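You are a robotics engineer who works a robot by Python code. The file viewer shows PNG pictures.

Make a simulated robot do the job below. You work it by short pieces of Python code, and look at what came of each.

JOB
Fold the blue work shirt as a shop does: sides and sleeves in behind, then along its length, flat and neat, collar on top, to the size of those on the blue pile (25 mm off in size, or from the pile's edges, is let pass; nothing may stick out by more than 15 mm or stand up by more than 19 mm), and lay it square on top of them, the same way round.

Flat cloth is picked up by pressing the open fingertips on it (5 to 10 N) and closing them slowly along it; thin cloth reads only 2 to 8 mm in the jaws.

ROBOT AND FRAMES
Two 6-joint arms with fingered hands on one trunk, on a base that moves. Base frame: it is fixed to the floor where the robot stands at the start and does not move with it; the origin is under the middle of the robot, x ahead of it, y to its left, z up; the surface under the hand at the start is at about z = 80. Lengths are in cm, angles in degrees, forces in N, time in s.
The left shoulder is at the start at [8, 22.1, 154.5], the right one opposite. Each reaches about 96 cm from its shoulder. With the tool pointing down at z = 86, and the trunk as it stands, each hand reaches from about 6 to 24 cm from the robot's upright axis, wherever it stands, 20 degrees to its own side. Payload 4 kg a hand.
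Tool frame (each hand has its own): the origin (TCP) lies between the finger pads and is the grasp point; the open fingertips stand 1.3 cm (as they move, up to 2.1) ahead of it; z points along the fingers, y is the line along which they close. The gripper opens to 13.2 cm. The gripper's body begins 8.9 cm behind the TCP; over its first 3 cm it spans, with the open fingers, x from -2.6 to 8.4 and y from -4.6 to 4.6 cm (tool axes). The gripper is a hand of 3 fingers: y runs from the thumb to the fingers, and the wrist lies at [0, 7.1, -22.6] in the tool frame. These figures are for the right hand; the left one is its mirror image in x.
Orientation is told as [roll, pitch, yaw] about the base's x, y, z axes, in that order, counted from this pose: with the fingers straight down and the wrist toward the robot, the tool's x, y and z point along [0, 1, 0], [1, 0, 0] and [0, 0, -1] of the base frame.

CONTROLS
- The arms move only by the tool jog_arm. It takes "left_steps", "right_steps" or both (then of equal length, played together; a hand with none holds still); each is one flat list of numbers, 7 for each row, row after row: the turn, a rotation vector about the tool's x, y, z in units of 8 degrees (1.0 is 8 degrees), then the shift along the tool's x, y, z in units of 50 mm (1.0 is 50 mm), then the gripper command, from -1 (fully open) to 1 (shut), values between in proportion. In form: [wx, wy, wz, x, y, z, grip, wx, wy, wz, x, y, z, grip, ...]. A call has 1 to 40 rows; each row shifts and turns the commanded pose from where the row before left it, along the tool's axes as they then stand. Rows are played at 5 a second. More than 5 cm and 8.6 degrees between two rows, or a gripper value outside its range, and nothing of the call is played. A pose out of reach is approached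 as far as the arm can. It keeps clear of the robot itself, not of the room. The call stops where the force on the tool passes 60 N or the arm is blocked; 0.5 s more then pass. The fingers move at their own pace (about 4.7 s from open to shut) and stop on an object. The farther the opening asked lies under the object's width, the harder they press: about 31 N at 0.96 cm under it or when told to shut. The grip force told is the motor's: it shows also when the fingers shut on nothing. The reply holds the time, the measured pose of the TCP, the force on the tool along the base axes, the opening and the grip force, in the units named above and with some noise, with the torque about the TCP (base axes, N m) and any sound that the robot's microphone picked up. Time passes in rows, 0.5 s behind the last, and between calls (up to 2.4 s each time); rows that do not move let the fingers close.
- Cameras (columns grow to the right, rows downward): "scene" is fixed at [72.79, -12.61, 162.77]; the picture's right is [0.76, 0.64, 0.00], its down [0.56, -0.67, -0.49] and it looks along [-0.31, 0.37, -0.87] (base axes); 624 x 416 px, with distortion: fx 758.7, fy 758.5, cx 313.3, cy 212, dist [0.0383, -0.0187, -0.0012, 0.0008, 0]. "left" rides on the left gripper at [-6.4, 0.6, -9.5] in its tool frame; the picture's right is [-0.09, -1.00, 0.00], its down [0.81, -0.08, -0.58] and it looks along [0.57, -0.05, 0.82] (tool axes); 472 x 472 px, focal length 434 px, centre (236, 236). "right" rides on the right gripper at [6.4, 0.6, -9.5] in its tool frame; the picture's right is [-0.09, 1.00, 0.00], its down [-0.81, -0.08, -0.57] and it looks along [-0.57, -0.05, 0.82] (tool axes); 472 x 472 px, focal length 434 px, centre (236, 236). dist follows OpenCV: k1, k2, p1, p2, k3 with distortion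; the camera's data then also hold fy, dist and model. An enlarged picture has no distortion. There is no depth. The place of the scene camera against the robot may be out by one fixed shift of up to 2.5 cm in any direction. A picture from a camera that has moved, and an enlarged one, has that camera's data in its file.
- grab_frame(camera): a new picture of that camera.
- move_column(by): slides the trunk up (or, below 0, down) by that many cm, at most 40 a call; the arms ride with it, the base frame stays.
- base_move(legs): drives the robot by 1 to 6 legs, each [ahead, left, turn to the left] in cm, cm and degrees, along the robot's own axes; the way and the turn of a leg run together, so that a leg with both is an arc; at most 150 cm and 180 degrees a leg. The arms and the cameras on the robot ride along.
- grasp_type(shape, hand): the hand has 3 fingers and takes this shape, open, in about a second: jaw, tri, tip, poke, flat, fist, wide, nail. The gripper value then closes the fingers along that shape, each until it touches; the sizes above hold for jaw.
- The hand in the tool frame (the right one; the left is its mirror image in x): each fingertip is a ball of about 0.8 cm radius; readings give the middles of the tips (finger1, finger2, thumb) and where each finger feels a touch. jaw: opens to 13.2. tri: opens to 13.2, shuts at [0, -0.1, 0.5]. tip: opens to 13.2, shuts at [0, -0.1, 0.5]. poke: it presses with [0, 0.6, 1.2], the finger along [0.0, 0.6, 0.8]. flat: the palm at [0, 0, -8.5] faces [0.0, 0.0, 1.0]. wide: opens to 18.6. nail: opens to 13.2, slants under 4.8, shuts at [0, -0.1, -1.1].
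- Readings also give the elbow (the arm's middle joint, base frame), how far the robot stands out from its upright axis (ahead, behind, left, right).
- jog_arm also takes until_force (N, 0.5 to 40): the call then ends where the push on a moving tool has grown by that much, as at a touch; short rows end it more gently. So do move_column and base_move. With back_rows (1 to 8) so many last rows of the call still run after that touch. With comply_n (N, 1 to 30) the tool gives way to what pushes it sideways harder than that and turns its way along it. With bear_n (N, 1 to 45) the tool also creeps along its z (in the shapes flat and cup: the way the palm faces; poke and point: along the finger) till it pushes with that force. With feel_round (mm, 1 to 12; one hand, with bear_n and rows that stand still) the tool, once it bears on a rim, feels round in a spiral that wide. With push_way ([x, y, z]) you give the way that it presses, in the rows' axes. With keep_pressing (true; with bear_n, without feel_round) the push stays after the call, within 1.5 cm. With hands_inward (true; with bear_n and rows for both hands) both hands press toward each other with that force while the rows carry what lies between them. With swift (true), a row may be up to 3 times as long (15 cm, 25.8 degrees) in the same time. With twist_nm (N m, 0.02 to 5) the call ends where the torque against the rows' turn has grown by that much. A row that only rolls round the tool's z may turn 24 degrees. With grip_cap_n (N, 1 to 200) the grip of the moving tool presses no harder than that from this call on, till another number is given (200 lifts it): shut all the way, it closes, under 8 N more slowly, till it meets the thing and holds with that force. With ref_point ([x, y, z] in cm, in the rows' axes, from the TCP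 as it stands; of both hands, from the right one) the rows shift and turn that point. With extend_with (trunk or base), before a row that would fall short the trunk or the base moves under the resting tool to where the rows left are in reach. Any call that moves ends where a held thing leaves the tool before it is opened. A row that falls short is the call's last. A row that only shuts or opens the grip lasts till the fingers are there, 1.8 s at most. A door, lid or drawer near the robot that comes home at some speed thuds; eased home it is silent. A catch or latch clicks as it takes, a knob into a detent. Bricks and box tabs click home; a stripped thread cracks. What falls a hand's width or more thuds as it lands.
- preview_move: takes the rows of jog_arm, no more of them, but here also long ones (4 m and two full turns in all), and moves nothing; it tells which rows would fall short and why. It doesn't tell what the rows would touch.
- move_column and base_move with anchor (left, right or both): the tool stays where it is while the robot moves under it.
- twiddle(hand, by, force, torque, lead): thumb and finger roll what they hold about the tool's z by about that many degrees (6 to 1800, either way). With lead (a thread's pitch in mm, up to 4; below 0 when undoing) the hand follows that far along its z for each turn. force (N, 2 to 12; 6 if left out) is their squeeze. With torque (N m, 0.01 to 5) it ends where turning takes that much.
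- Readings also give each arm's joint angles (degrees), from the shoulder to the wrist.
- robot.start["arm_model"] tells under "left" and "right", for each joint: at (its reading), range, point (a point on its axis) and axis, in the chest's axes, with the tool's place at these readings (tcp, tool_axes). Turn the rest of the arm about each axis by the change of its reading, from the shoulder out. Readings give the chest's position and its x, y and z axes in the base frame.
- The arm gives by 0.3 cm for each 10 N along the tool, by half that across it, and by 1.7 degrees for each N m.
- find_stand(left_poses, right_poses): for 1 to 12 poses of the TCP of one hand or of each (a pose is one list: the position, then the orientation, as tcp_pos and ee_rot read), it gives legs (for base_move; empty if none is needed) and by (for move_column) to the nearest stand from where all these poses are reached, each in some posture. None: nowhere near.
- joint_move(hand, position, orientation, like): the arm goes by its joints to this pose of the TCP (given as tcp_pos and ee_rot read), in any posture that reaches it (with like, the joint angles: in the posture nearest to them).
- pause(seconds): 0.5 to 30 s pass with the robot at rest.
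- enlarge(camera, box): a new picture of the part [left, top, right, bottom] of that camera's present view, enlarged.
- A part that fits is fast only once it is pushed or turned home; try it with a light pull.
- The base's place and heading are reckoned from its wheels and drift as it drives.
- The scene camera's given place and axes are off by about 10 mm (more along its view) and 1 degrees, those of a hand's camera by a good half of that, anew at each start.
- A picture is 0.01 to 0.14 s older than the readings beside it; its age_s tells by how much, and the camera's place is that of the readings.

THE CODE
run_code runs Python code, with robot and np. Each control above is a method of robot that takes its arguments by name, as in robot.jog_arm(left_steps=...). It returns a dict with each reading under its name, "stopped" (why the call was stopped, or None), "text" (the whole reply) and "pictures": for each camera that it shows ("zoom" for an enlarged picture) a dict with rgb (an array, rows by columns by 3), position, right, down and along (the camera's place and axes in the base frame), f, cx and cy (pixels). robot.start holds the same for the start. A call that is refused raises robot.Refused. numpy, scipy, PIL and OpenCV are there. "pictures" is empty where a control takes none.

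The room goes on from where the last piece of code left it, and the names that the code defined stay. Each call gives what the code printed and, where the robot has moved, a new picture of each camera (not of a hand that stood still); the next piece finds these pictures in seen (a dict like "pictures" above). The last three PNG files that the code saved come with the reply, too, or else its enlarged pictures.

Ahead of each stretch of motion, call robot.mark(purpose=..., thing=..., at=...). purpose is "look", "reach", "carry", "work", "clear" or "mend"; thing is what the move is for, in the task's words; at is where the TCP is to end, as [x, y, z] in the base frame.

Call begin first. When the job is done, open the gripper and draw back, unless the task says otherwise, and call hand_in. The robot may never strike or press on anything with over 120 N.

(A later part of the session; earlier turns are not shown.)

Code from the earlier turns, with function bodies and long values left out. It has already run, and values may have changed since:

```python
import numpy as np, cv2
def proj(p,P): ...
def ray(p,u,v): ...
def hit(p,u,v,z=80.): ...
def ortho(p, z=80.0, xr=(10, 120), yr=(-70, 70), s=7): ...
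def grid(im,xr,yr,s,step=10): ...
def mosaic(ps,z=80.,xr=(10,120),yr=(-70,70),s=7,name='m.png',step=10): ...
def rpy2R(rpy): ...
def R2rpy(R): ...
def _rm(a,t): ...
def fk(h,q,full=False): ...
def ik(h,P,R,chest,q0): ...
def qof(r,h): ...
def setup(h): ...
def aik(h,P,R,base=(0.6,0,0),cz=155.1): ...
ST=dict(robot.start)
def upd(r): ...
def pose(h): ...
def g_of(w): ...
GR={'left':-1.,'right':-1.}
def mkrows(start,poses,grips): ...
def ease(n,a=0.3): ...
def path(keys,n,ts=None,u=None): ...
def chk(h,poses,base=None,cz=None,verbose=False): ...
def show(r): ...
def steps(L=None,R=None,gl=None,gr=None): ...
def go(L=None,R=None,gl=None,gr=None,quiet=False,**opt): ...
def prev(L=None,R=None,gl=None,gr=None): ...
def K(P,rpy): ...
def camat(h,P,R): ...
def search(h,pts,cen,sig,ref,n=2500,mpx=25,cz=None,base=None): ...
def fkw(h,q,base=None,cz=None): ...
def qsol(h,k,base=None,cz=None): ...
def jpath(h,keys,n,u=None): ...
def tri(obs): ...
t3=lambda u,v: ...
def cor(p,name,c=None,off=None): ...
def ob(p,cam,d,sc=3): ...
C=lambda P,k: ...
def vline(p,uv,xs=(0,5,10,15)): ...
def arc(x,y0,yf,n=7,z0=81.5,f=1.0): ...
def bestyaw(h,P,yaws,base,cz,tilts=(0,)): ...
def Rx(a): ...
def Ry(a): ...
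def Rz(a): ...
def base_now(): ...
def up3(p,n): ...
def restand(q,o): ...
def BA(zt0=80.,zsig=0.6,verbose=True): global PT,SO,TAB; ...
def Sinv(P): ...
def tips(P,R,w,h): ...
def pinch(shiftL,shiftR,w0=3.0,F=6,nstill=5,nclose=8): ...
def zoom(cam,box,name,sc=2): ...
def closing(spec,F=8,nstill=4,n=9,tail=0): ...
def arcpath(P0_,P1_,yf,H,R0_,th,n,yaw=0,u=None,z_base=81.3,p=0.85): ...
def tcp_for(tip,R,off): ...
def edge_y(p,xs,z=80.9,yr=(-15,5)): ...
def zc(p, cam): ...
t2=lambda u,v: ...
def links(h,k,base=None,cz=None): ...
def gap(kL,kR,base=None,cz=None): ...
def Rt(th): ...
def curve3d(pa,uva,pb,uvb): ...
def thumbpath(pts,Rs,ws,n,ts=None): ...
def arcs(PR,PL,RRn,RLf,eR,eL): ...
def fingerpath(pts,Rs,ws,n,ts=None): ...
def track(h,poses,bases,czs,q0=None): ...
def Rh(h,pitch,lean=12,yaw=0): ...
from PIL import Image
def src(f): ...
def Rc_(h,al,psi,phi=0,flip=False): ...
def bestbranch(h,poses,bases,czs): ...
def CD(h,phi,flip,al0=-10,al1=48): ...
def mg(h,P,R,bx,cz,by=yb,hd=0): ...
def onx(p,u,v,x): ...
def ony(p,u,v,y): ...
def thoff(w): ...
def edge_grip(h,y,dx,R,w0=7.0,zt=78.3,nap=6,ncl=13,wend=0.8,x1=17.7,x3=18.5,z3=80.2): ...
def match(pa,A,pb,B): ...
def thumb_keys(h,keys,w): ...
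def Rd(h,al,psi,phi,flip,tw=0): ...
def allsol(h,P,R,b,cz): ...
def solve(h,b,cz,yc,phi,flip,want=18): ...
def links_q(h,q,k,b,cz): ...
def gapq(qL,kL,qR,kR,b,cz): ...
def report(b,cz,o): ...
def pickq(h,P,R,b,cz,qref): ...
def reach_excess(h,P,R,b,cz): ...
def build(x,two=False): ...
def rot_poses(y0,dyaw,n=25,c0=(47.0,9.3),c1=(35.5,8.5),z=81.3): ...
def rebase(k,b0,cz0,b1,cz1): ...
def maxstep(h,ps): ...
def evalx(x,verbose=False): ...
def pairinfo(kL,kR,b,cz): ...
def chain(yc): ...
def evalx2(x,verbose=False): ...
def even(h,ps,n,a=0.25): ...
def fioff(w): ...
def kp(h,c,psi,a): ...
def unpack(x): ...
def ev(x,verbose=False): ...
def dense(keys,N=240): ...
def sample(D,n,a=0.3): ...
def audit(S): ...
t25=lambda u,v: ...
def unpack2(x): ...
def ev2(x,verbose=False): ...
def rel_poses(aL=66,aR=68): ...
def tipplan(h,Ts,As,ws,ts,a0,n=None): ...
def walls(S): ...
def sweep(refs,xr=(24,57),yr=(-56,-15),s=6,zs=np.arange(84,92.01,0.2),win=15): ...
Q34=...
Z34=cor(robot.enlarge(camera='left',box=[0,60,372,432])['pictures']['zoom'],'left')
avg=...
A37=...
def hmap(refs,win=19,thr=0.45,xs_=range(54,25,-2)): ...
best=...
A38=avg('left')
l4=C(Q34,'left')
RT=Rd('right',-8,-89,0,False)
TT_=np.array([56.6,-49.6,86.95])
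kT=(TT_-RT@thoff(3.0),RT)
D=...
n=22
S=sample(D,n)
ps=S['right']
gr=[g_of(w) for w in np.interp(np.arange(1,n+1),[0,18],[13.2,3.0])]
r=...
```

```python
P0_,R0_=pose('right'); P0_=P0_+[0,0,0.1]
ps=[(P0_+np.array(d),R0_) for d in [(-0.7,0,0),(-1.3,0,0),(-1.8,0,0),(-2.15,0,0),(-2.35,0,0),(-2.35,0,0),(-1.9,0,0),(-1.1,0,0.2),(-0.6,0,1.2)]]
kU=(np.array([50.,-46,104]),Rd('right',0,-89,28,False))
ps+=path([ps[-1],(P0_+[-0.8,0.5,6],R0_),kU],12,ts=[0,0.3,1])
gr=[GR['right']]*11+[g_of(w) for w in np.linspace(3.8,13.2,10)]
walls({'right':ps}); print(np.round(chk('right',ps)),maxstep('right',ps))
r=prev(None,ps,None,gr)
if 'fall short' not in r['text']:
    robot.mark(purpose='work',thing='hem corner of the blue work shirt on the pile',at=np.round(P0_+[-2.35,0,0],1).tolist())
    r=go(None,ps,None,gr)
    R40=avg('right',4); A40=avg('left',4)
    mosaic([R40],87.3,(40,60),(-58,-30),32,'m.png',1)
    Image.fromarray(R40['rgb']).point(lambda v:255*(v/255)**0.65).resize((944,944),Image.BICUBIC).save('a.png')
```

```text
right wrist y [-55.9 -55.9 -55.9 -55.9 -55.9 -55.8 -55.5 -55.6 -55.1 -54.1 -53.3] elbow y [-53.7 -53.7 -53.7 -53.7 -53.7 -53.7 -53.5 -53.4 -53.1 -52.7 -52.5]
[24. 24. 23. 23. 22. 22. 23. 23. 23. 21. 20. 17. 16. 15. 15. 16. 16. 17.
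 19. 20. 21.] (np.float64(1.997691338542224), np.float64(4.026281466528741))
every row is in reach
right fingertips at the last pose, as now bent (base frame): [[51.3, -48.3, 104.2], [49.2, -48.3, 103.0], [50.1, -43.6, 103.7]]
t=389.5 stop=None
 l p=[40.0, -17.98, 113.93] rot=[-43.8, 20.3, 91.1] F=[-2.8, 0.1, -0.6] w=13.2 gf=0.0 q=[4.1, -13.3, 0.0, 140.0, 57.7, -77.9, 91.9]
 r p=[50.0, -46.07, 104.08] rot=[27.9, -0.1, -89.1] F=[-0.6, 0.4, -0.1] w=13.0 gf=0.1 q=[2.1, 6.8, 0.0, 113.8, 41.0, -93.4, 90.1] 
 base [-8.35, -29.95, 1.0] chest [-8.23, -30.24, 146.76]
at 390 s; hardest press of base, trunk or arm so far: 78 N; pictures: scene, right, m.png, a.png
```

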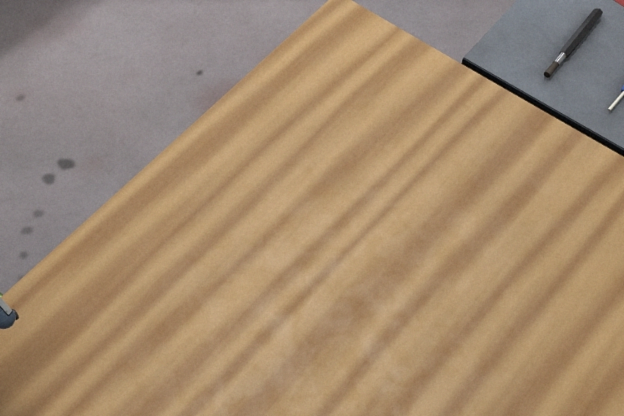

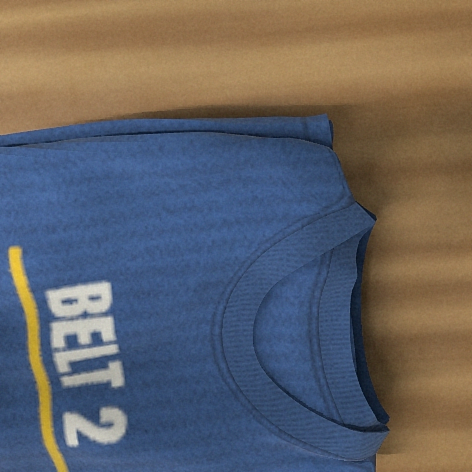

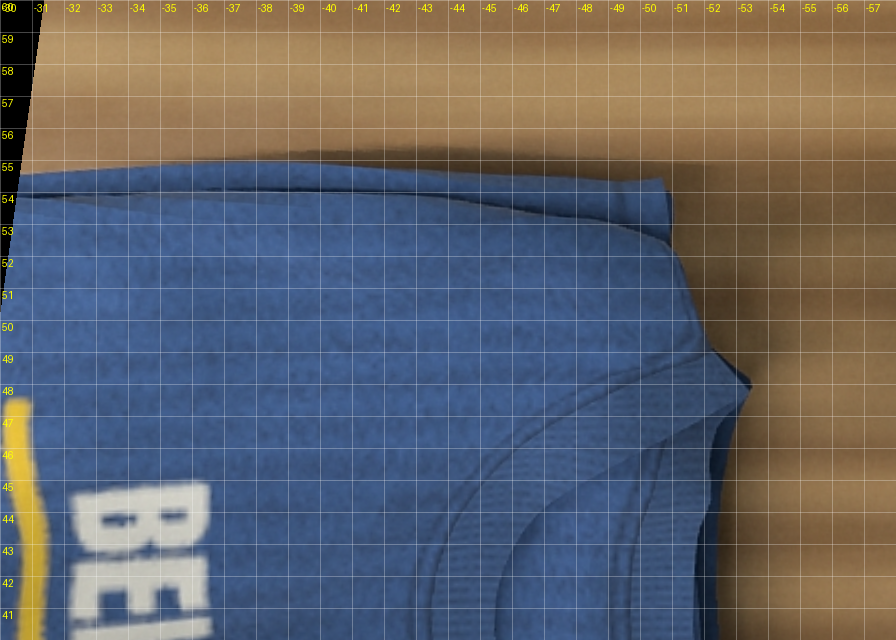

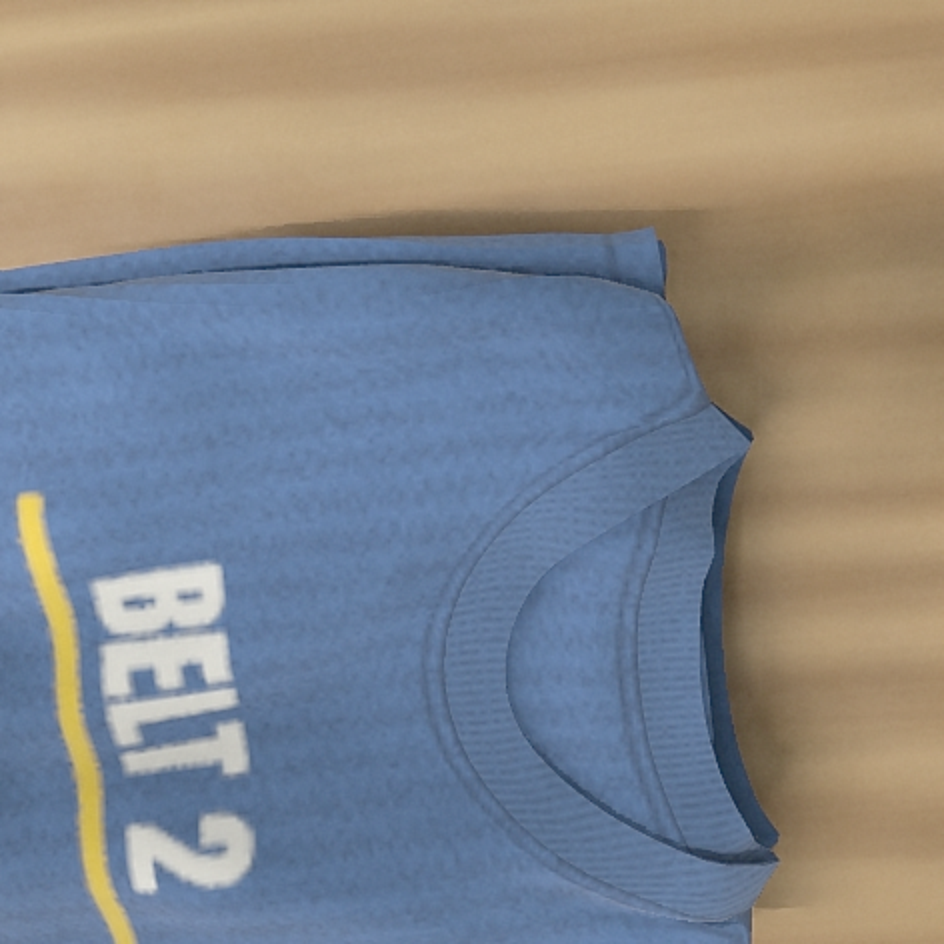

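```python
RS=Rd('right',12,-89,-3,False); TS=np.array([50.2,-47.8,88.3]); kS=(TS-RS@fioff(5.0),RS)
D={'right':path([pose('right'),(kS[0]+[0,0,5.],RS),kS],200,ts=[0,0.7,1],u=np.linspace(0,1,201))}
n=16; S=sample(D,n); ps=S['right']; walls(S); print(np.round(chk('right',ps)))
gr=[g_of(w) for w in np.interp(np.arange(1,n+1),[0,14],[13.0,5.0])]
r=prev(None,ps,None,gr)
if 'fall short' not in r['text']:
    robot.mark(purpose='mend',thing='far shoulder of the blue work shirt on the pile',at=np.round(kS[0]+[1.7,-0.3,-0.6],1).tolist())
    r=go(None,ps,None,gr)
    P0_,R0_=pose('right'); ps=[(P0_+[0,0,-0.3],R0_)]+[(P0_+[0,0,-0.55],R0_)]*3+[(P0_+[0,0,-0.55]+np.array([1.7,-0.3,0])*u,R0_) for u in ease(6)]
    r=go(None,ps,bear_n=1.5); print([np.round(pose('right')[0]+pose('right')[1]@np.array(t_),1) for t_ in ST['right_fingertips']])
    kU=(np.array([44.,-43,108]),Rd('right',0,-89,30,False))
    ps=path([pose('right'),(pose('right')[0]+[0,0,5],pose('right')[1]),kU],16,ts=[0,0.28,1]); gr=[g_of(w) for w in np.interp(np.arange(1,17),[0,4,16],[5,5,13.2])]
    walls({'right':ps}); print(np.round(chk('right',ps)),min(gap(pose('left'),k) for k in ps)); r=prev(None,ps,None,gr)
    if 'fall short' not in r['text']:
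        robot.mark(purpose='clear',thing='blue work shirt on the pile',at=[44,-43,108])
        r=go(None,ps,None,gr)
        R41=avg('right',4); A41=avg('left',4)
        mosaic([R41],87.4,(23,58),(-58,-26),26,'m.png',1)
        Image.fromarray(R41['rgb']).point(lambda v:255*(v/255)**0.65).resize((944,944),Image.BICUBIC).save('a.png')
```

```text
right wrist y [-53.4 -53.7 -54.3 -54.9 -55.5 -56.3 -56.3 -56.3] elbow y [-52.5 -52.6 -52.8 -53.  -53.3 -53.6 -53.6 -53.6]
[21. 20. 19. 17. 16. 16. 15. 14. 13. 13. 13. 14. 15. 16. 17. 18.]
every row is in reach
right fingertips at the last pose, as now bent (base frame): [[51.5, -51.7, 87.3], [49.1, -51.8, 87.4], [50.1, -37.2, 90.6]]
t=393.3 stop=None
 l p=[39.98, -17.98, 113.95] rot=[-43.9, 20.3, 91.1] F=[-2.9, 0.2, -0.8] w=13.2 gf=0.0 q=[4.1, -13.4, 0.0, 140.2, 57.7, -77.9, 91.9]
 r p=[50.26, -44.66, 89.44] rot=[-2.6, 11.9, -88.9] F=[0.4, -0.9, -0.3] w=4.92 gf=0.1 q=[5.0, 21.7, 0.0, 69.4, 51.7, -96.9, 89.1] 
 base [-8.35, -29.95, 1.0] chest [-8.18, -30.25, 146.76]
t=396.0 stop=None
 l p=[39.96, -17.96, 113.95] rot=[-43.9, 20.3, 91.1] F=[-2.9, 0.4, -0.4] w=13.2 gf=0.0 q=[4.1, -13.4, 0.0, 140.1, 57.7, -77.9, 91.9]
 r p=[51.91, -44.88, 88.81] rot=[-2.6, 11.8, -89.0] F=[-0.9, 0.0, 2.0] w=5.0 gf=0.1 q=[5.1, 25.0, 0.0, 63.2, 51.4, -95.1, 86.9] 
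 base [-8.35, -29.95, 1.0] chest [-8.23, -30.22, 146.76]
[array([ 53.2, -47.9,  87.6]), array([ 50.8, -48. ,  87.7]), array([ 51.9, -41.4,  89.1])]
right wrist y [-56.4 -56.4 -56.4 -55.5 -54.4 -53.1 -51.7 -50.6] elbow y [-53.8 -53.7 -53.7 -53.3 -52.9 -52.5 -52.1 -52. ]
[19. 18. 17. 16. 14. 14. 15. 15. 15. 16. 16. 17. 17. 18. 19. 19.] 17.476543252755736
every row is in reach
right fingertips at the last pose, as now bent (base frame): [[45.4, -46.3, 108.1], [43.3, -46.4, 107.0], [44.2, -39.7, 107.6]]
t=399.9 stop=None
 l p=[39.97, -17.97, 113.95] rot=[-43.9, 20.3, 91.1] F=[-2.7, 0.4, -0.5] w=13.2 gf=0.1 q=[4.1, -13.3, 0.0, 140.0, 57.7, -77.9, 91.9]
 r p=[44.1, -43.03, 107.99] rot=[30.0, 0.2, -89.1] F=[-0.7, -0.5, -0.7] w=13.2 gf=0.2 q=[-2.6, 0.1, 0.0, 128.3, 39.2, -95.1, 96.9] 
 base [-8.35, -29.95, 1.0] chest [-8.28, -30.23, 146.76]
at 400 s; hardest press of base, trunk or arm so far: 78 N; pictures: scene, right, m.png, a.png
```

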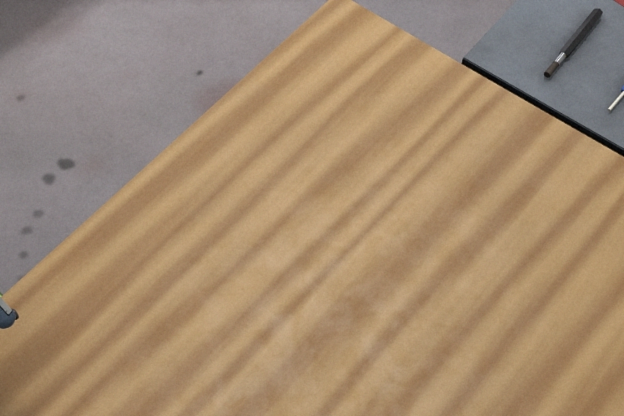

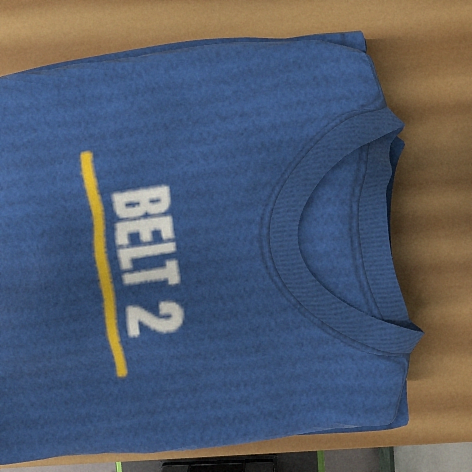

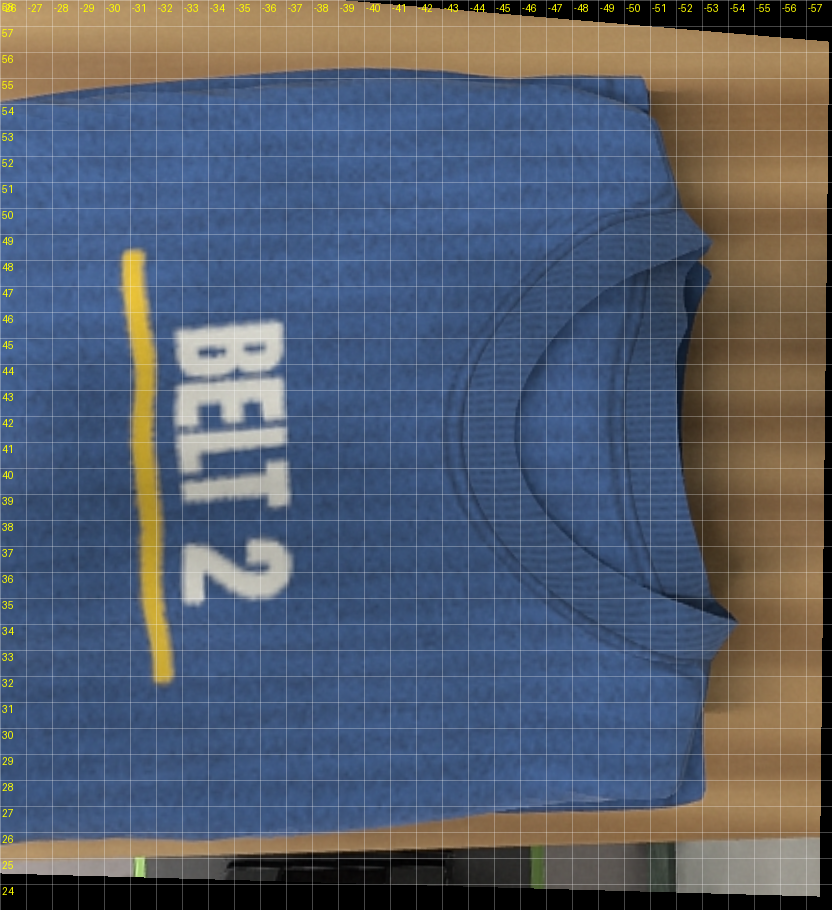

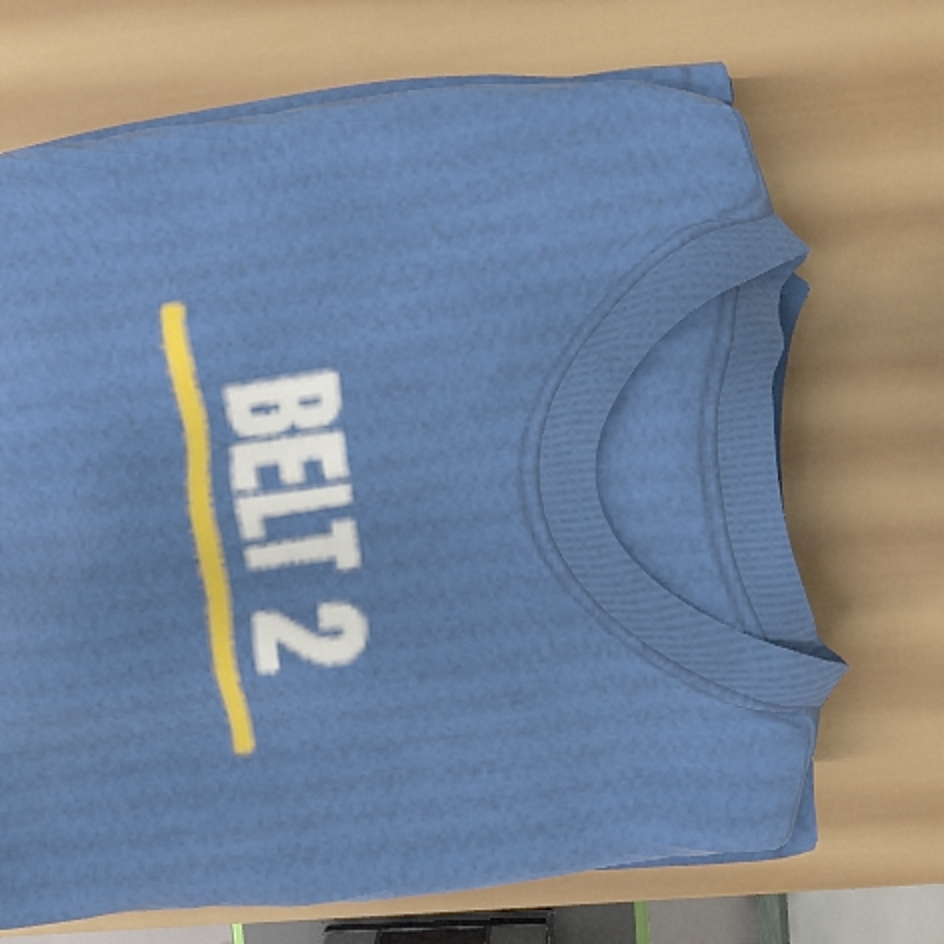

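```python
from PIL import Image
r=robot.grab_frame(camera='scene')
Image.fromarray(r['pictures']['scene']['rgb']).resize((1248,832),Image.LANCZOS).save('/tmp/fin_scene.png')
r2=robot.grab_frame(camera='right')
Image.fromarray(r2['pictures']['right']['rgb']).resize((944,944),Image.LANCZOS).save('/tmp/fin_right.png')
r3=robot.grab_frame(camera='left')
Image.fromarray(r3['pictures']['left']['rgb']).resize((944,944),Image.LANCZOS).save('/tmp/fin_left.png')
print(r3['text'])
```

```text
taken
at 400 s; hardest press of base, trunk or arm so far: 78 N; pictures: fin_scene.png, fin_right.png, fin_left.png
```

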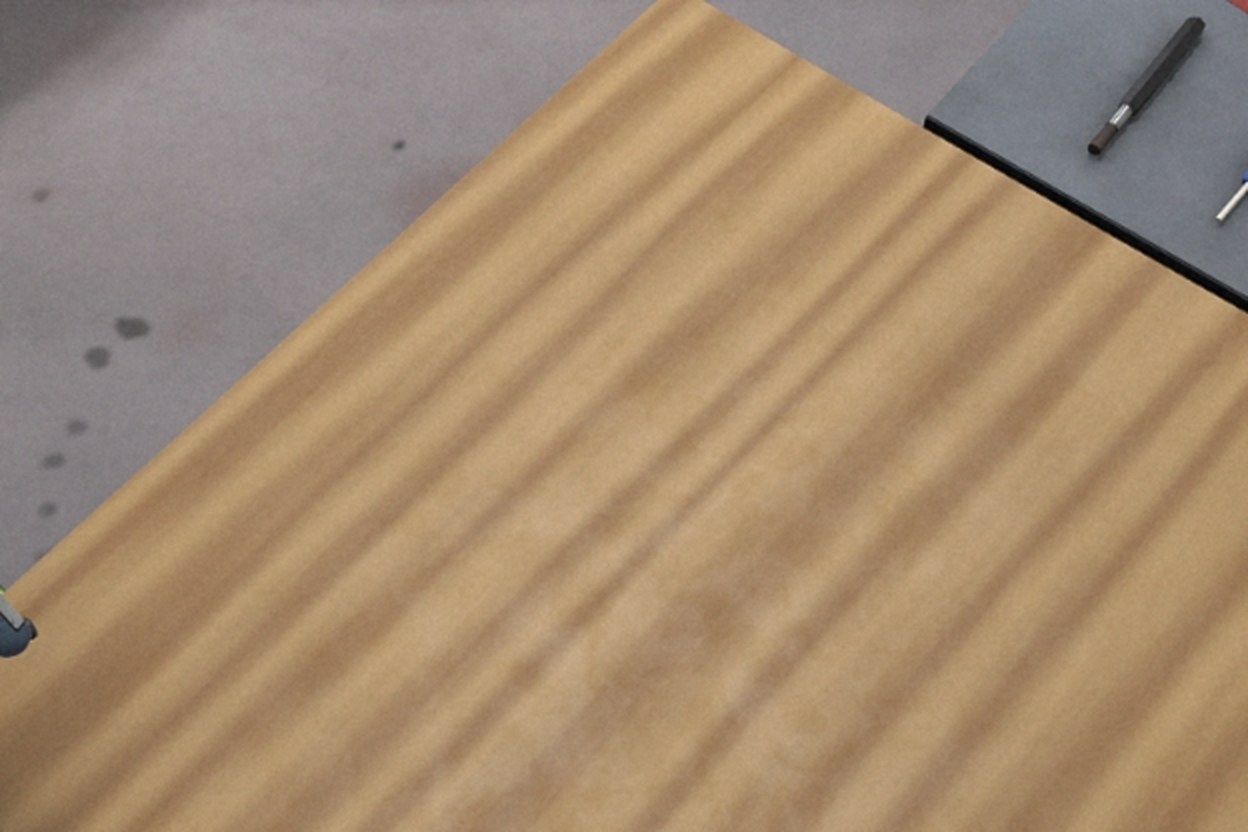

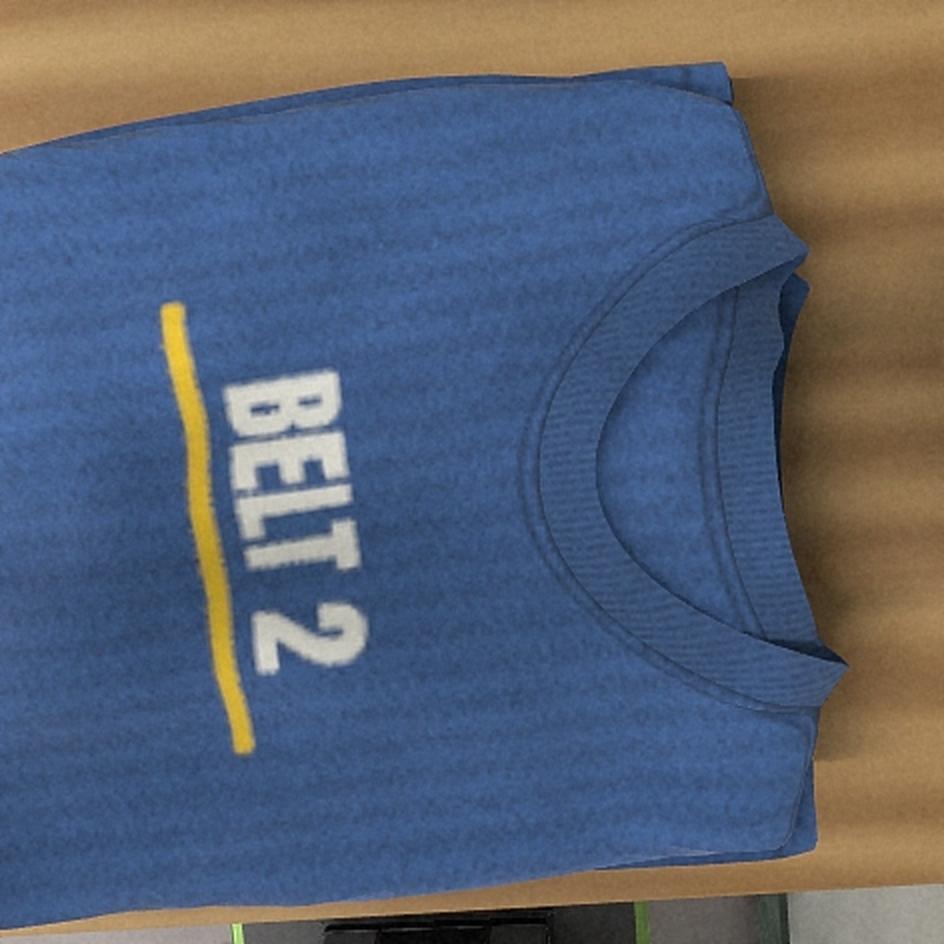

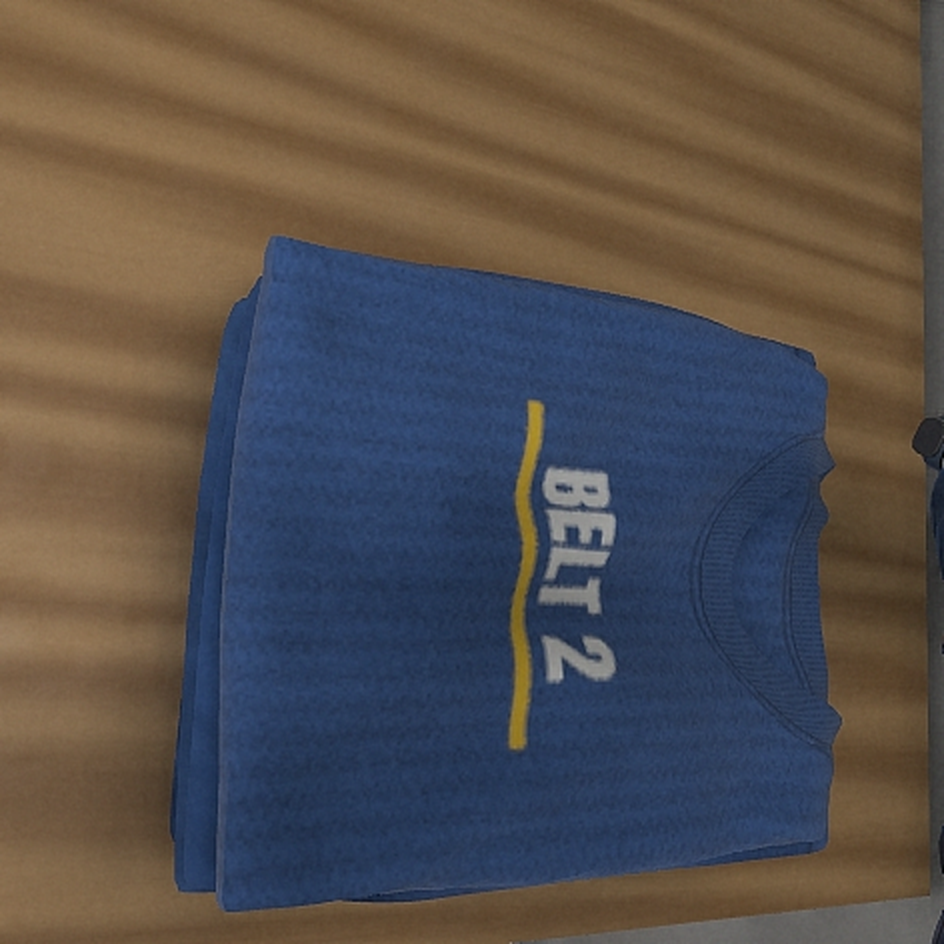

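```python
robot.mark(purpose='clear', thing='the folded blue work shirt on the blue pile', at=[24.1,-43.3,108])
r=robot.base_move(legs=[[-20,0,0]])
print(r['stopped']); print(r['text'])
r2=robot.grab_frame(camera='right')
Image.fromarray(r2['pictures']['right']['rgb']).resize((944,944),Image.LANCZOS).save('/tmp/fin_right.png')
r3=robot.grab_frame(camera='left')
Image.fromarray(r3['pictures']['left']['rgb']).resize((944,944),Image.LANCZOS).save('/tmp/fin_left.png')
```

```text
None
clock: 402.5
left_tcp_pos: [19.37, -18.08, 113.91]
left_ee_rot: [-44.2, 20.4, 91.1]
left_wrist_force: [-2.5, 0.5, -0.2]
left_moment: [-0.02, -0.27, 0.03]
left_gripper_width: 13.2
left_grip_force: 0.0
left_shape: jaw
left_fingertips: [[-1.15, 7.45, 0.54], [1.24, 7.42, 0.58], [0.05, -7.47, 0.44]]
left_joint angles: [4.2, -13.6, 0.0, 140.0, 57.9, -77.6, 91.5]
left_elbow: [-26.5, -8.6, 109.4]
right_tcp_pos: [23.49, -43.16, 107.95]
right_ee_rot: [30.0, 0.2, -89.0]
right_wrist_force: [-0.2, 0.5, -0.2]
right_moment: [-0.05, -0.06, -0.01]
right_gripper_width: 13.2
right_grip_force: 0.1
right_shape: jaw
right_fingertips: [[1.22, 7.36, 0.53], [-1.23, 7.41, 0.59], [-0.08, -7.48, 0.36]]
right_joint angles: [-2.5, 0.0, 0.0, 128.4, 39.2, -95.1, 96.8]
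right_elbow: [-17.0, -52.2, 109.3]
trunk travel left (down, up): [-72.0, 12.0]
robot x, y, heading: [-29.15, -30.15, 0.9]
stands out: [55.0, 29.0, 30.0, 30.0]
chest position: [-28.82, -30.38, 146.76]
chest axes: [[0.9999, 0.0124, -0.0019], [-0.0124, 0.9999, 0.0], [0.0019, 0.0001, 1.0]]
hardest press of base, trunk or arm so far: 78 N
stops so far: 2
at 402 s; hardest press of base, trunk or arm so far: 78 N; pictures: scene, right, left, fin_right.png, fin_left.png
```

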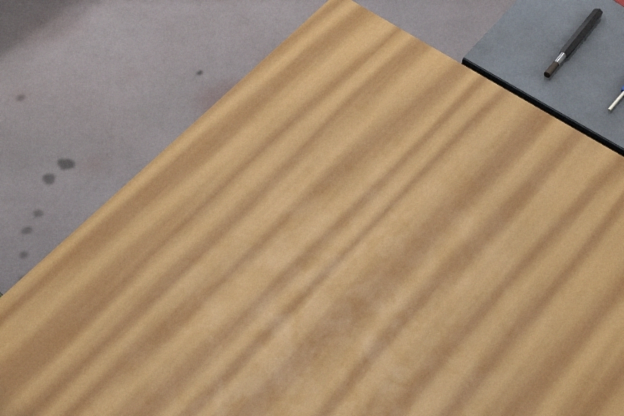

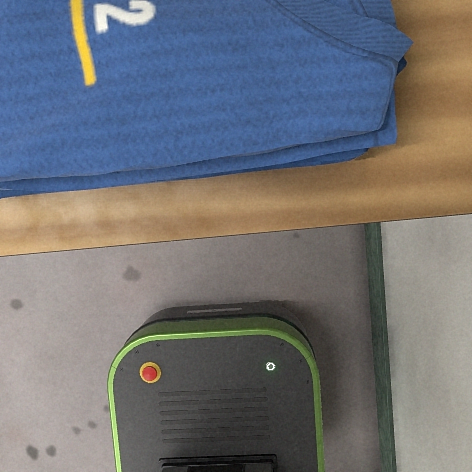

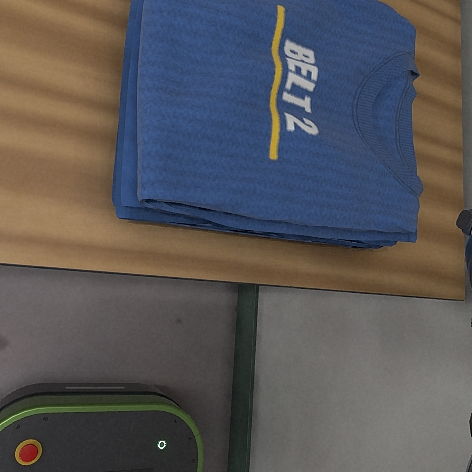

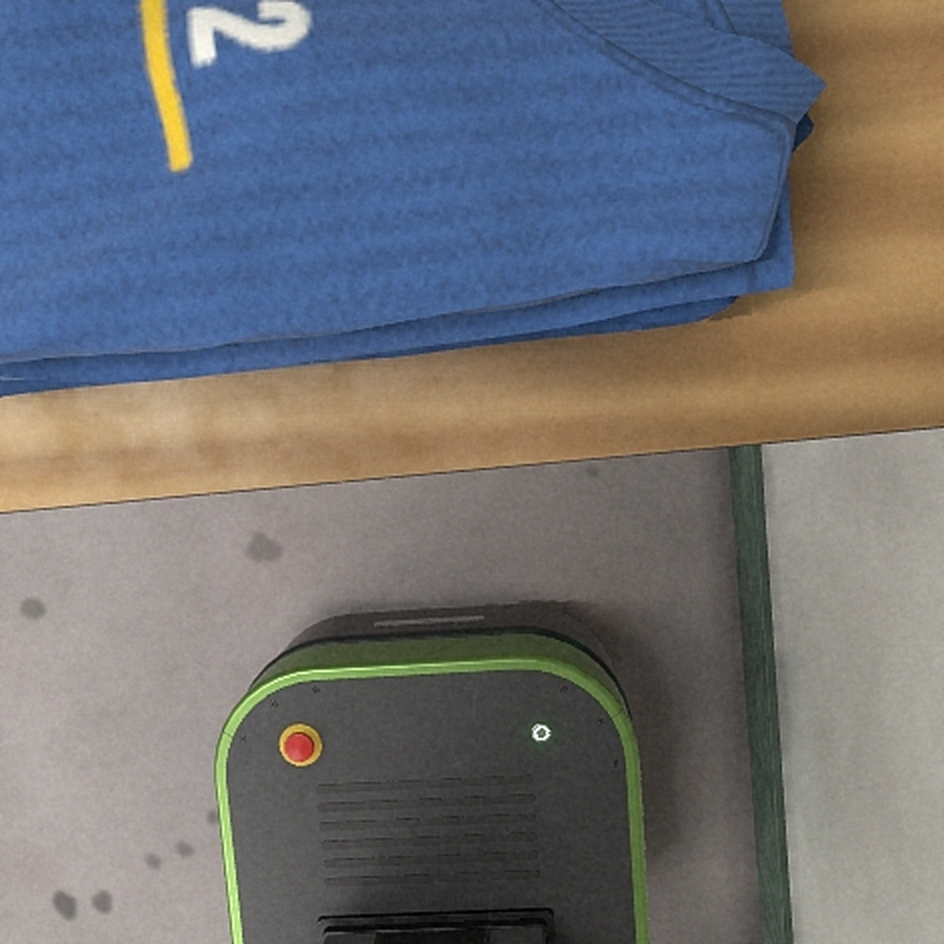

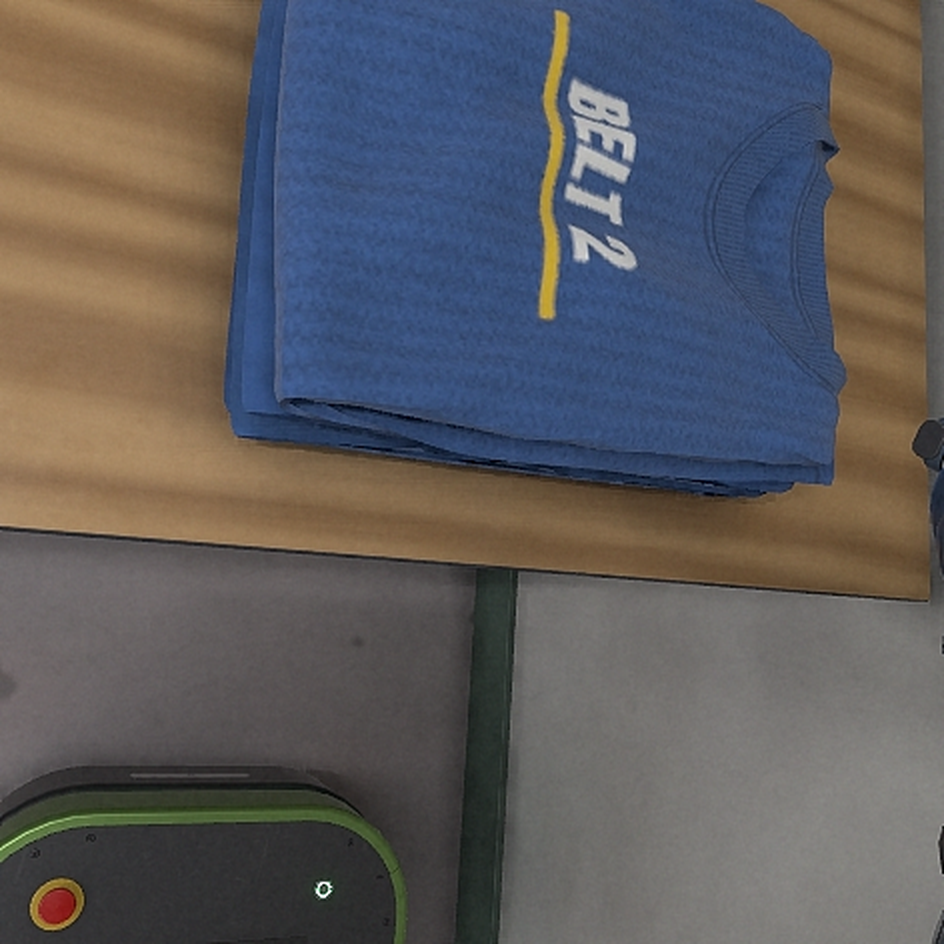

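Request:
hand_in()

```text
Handed in.
```

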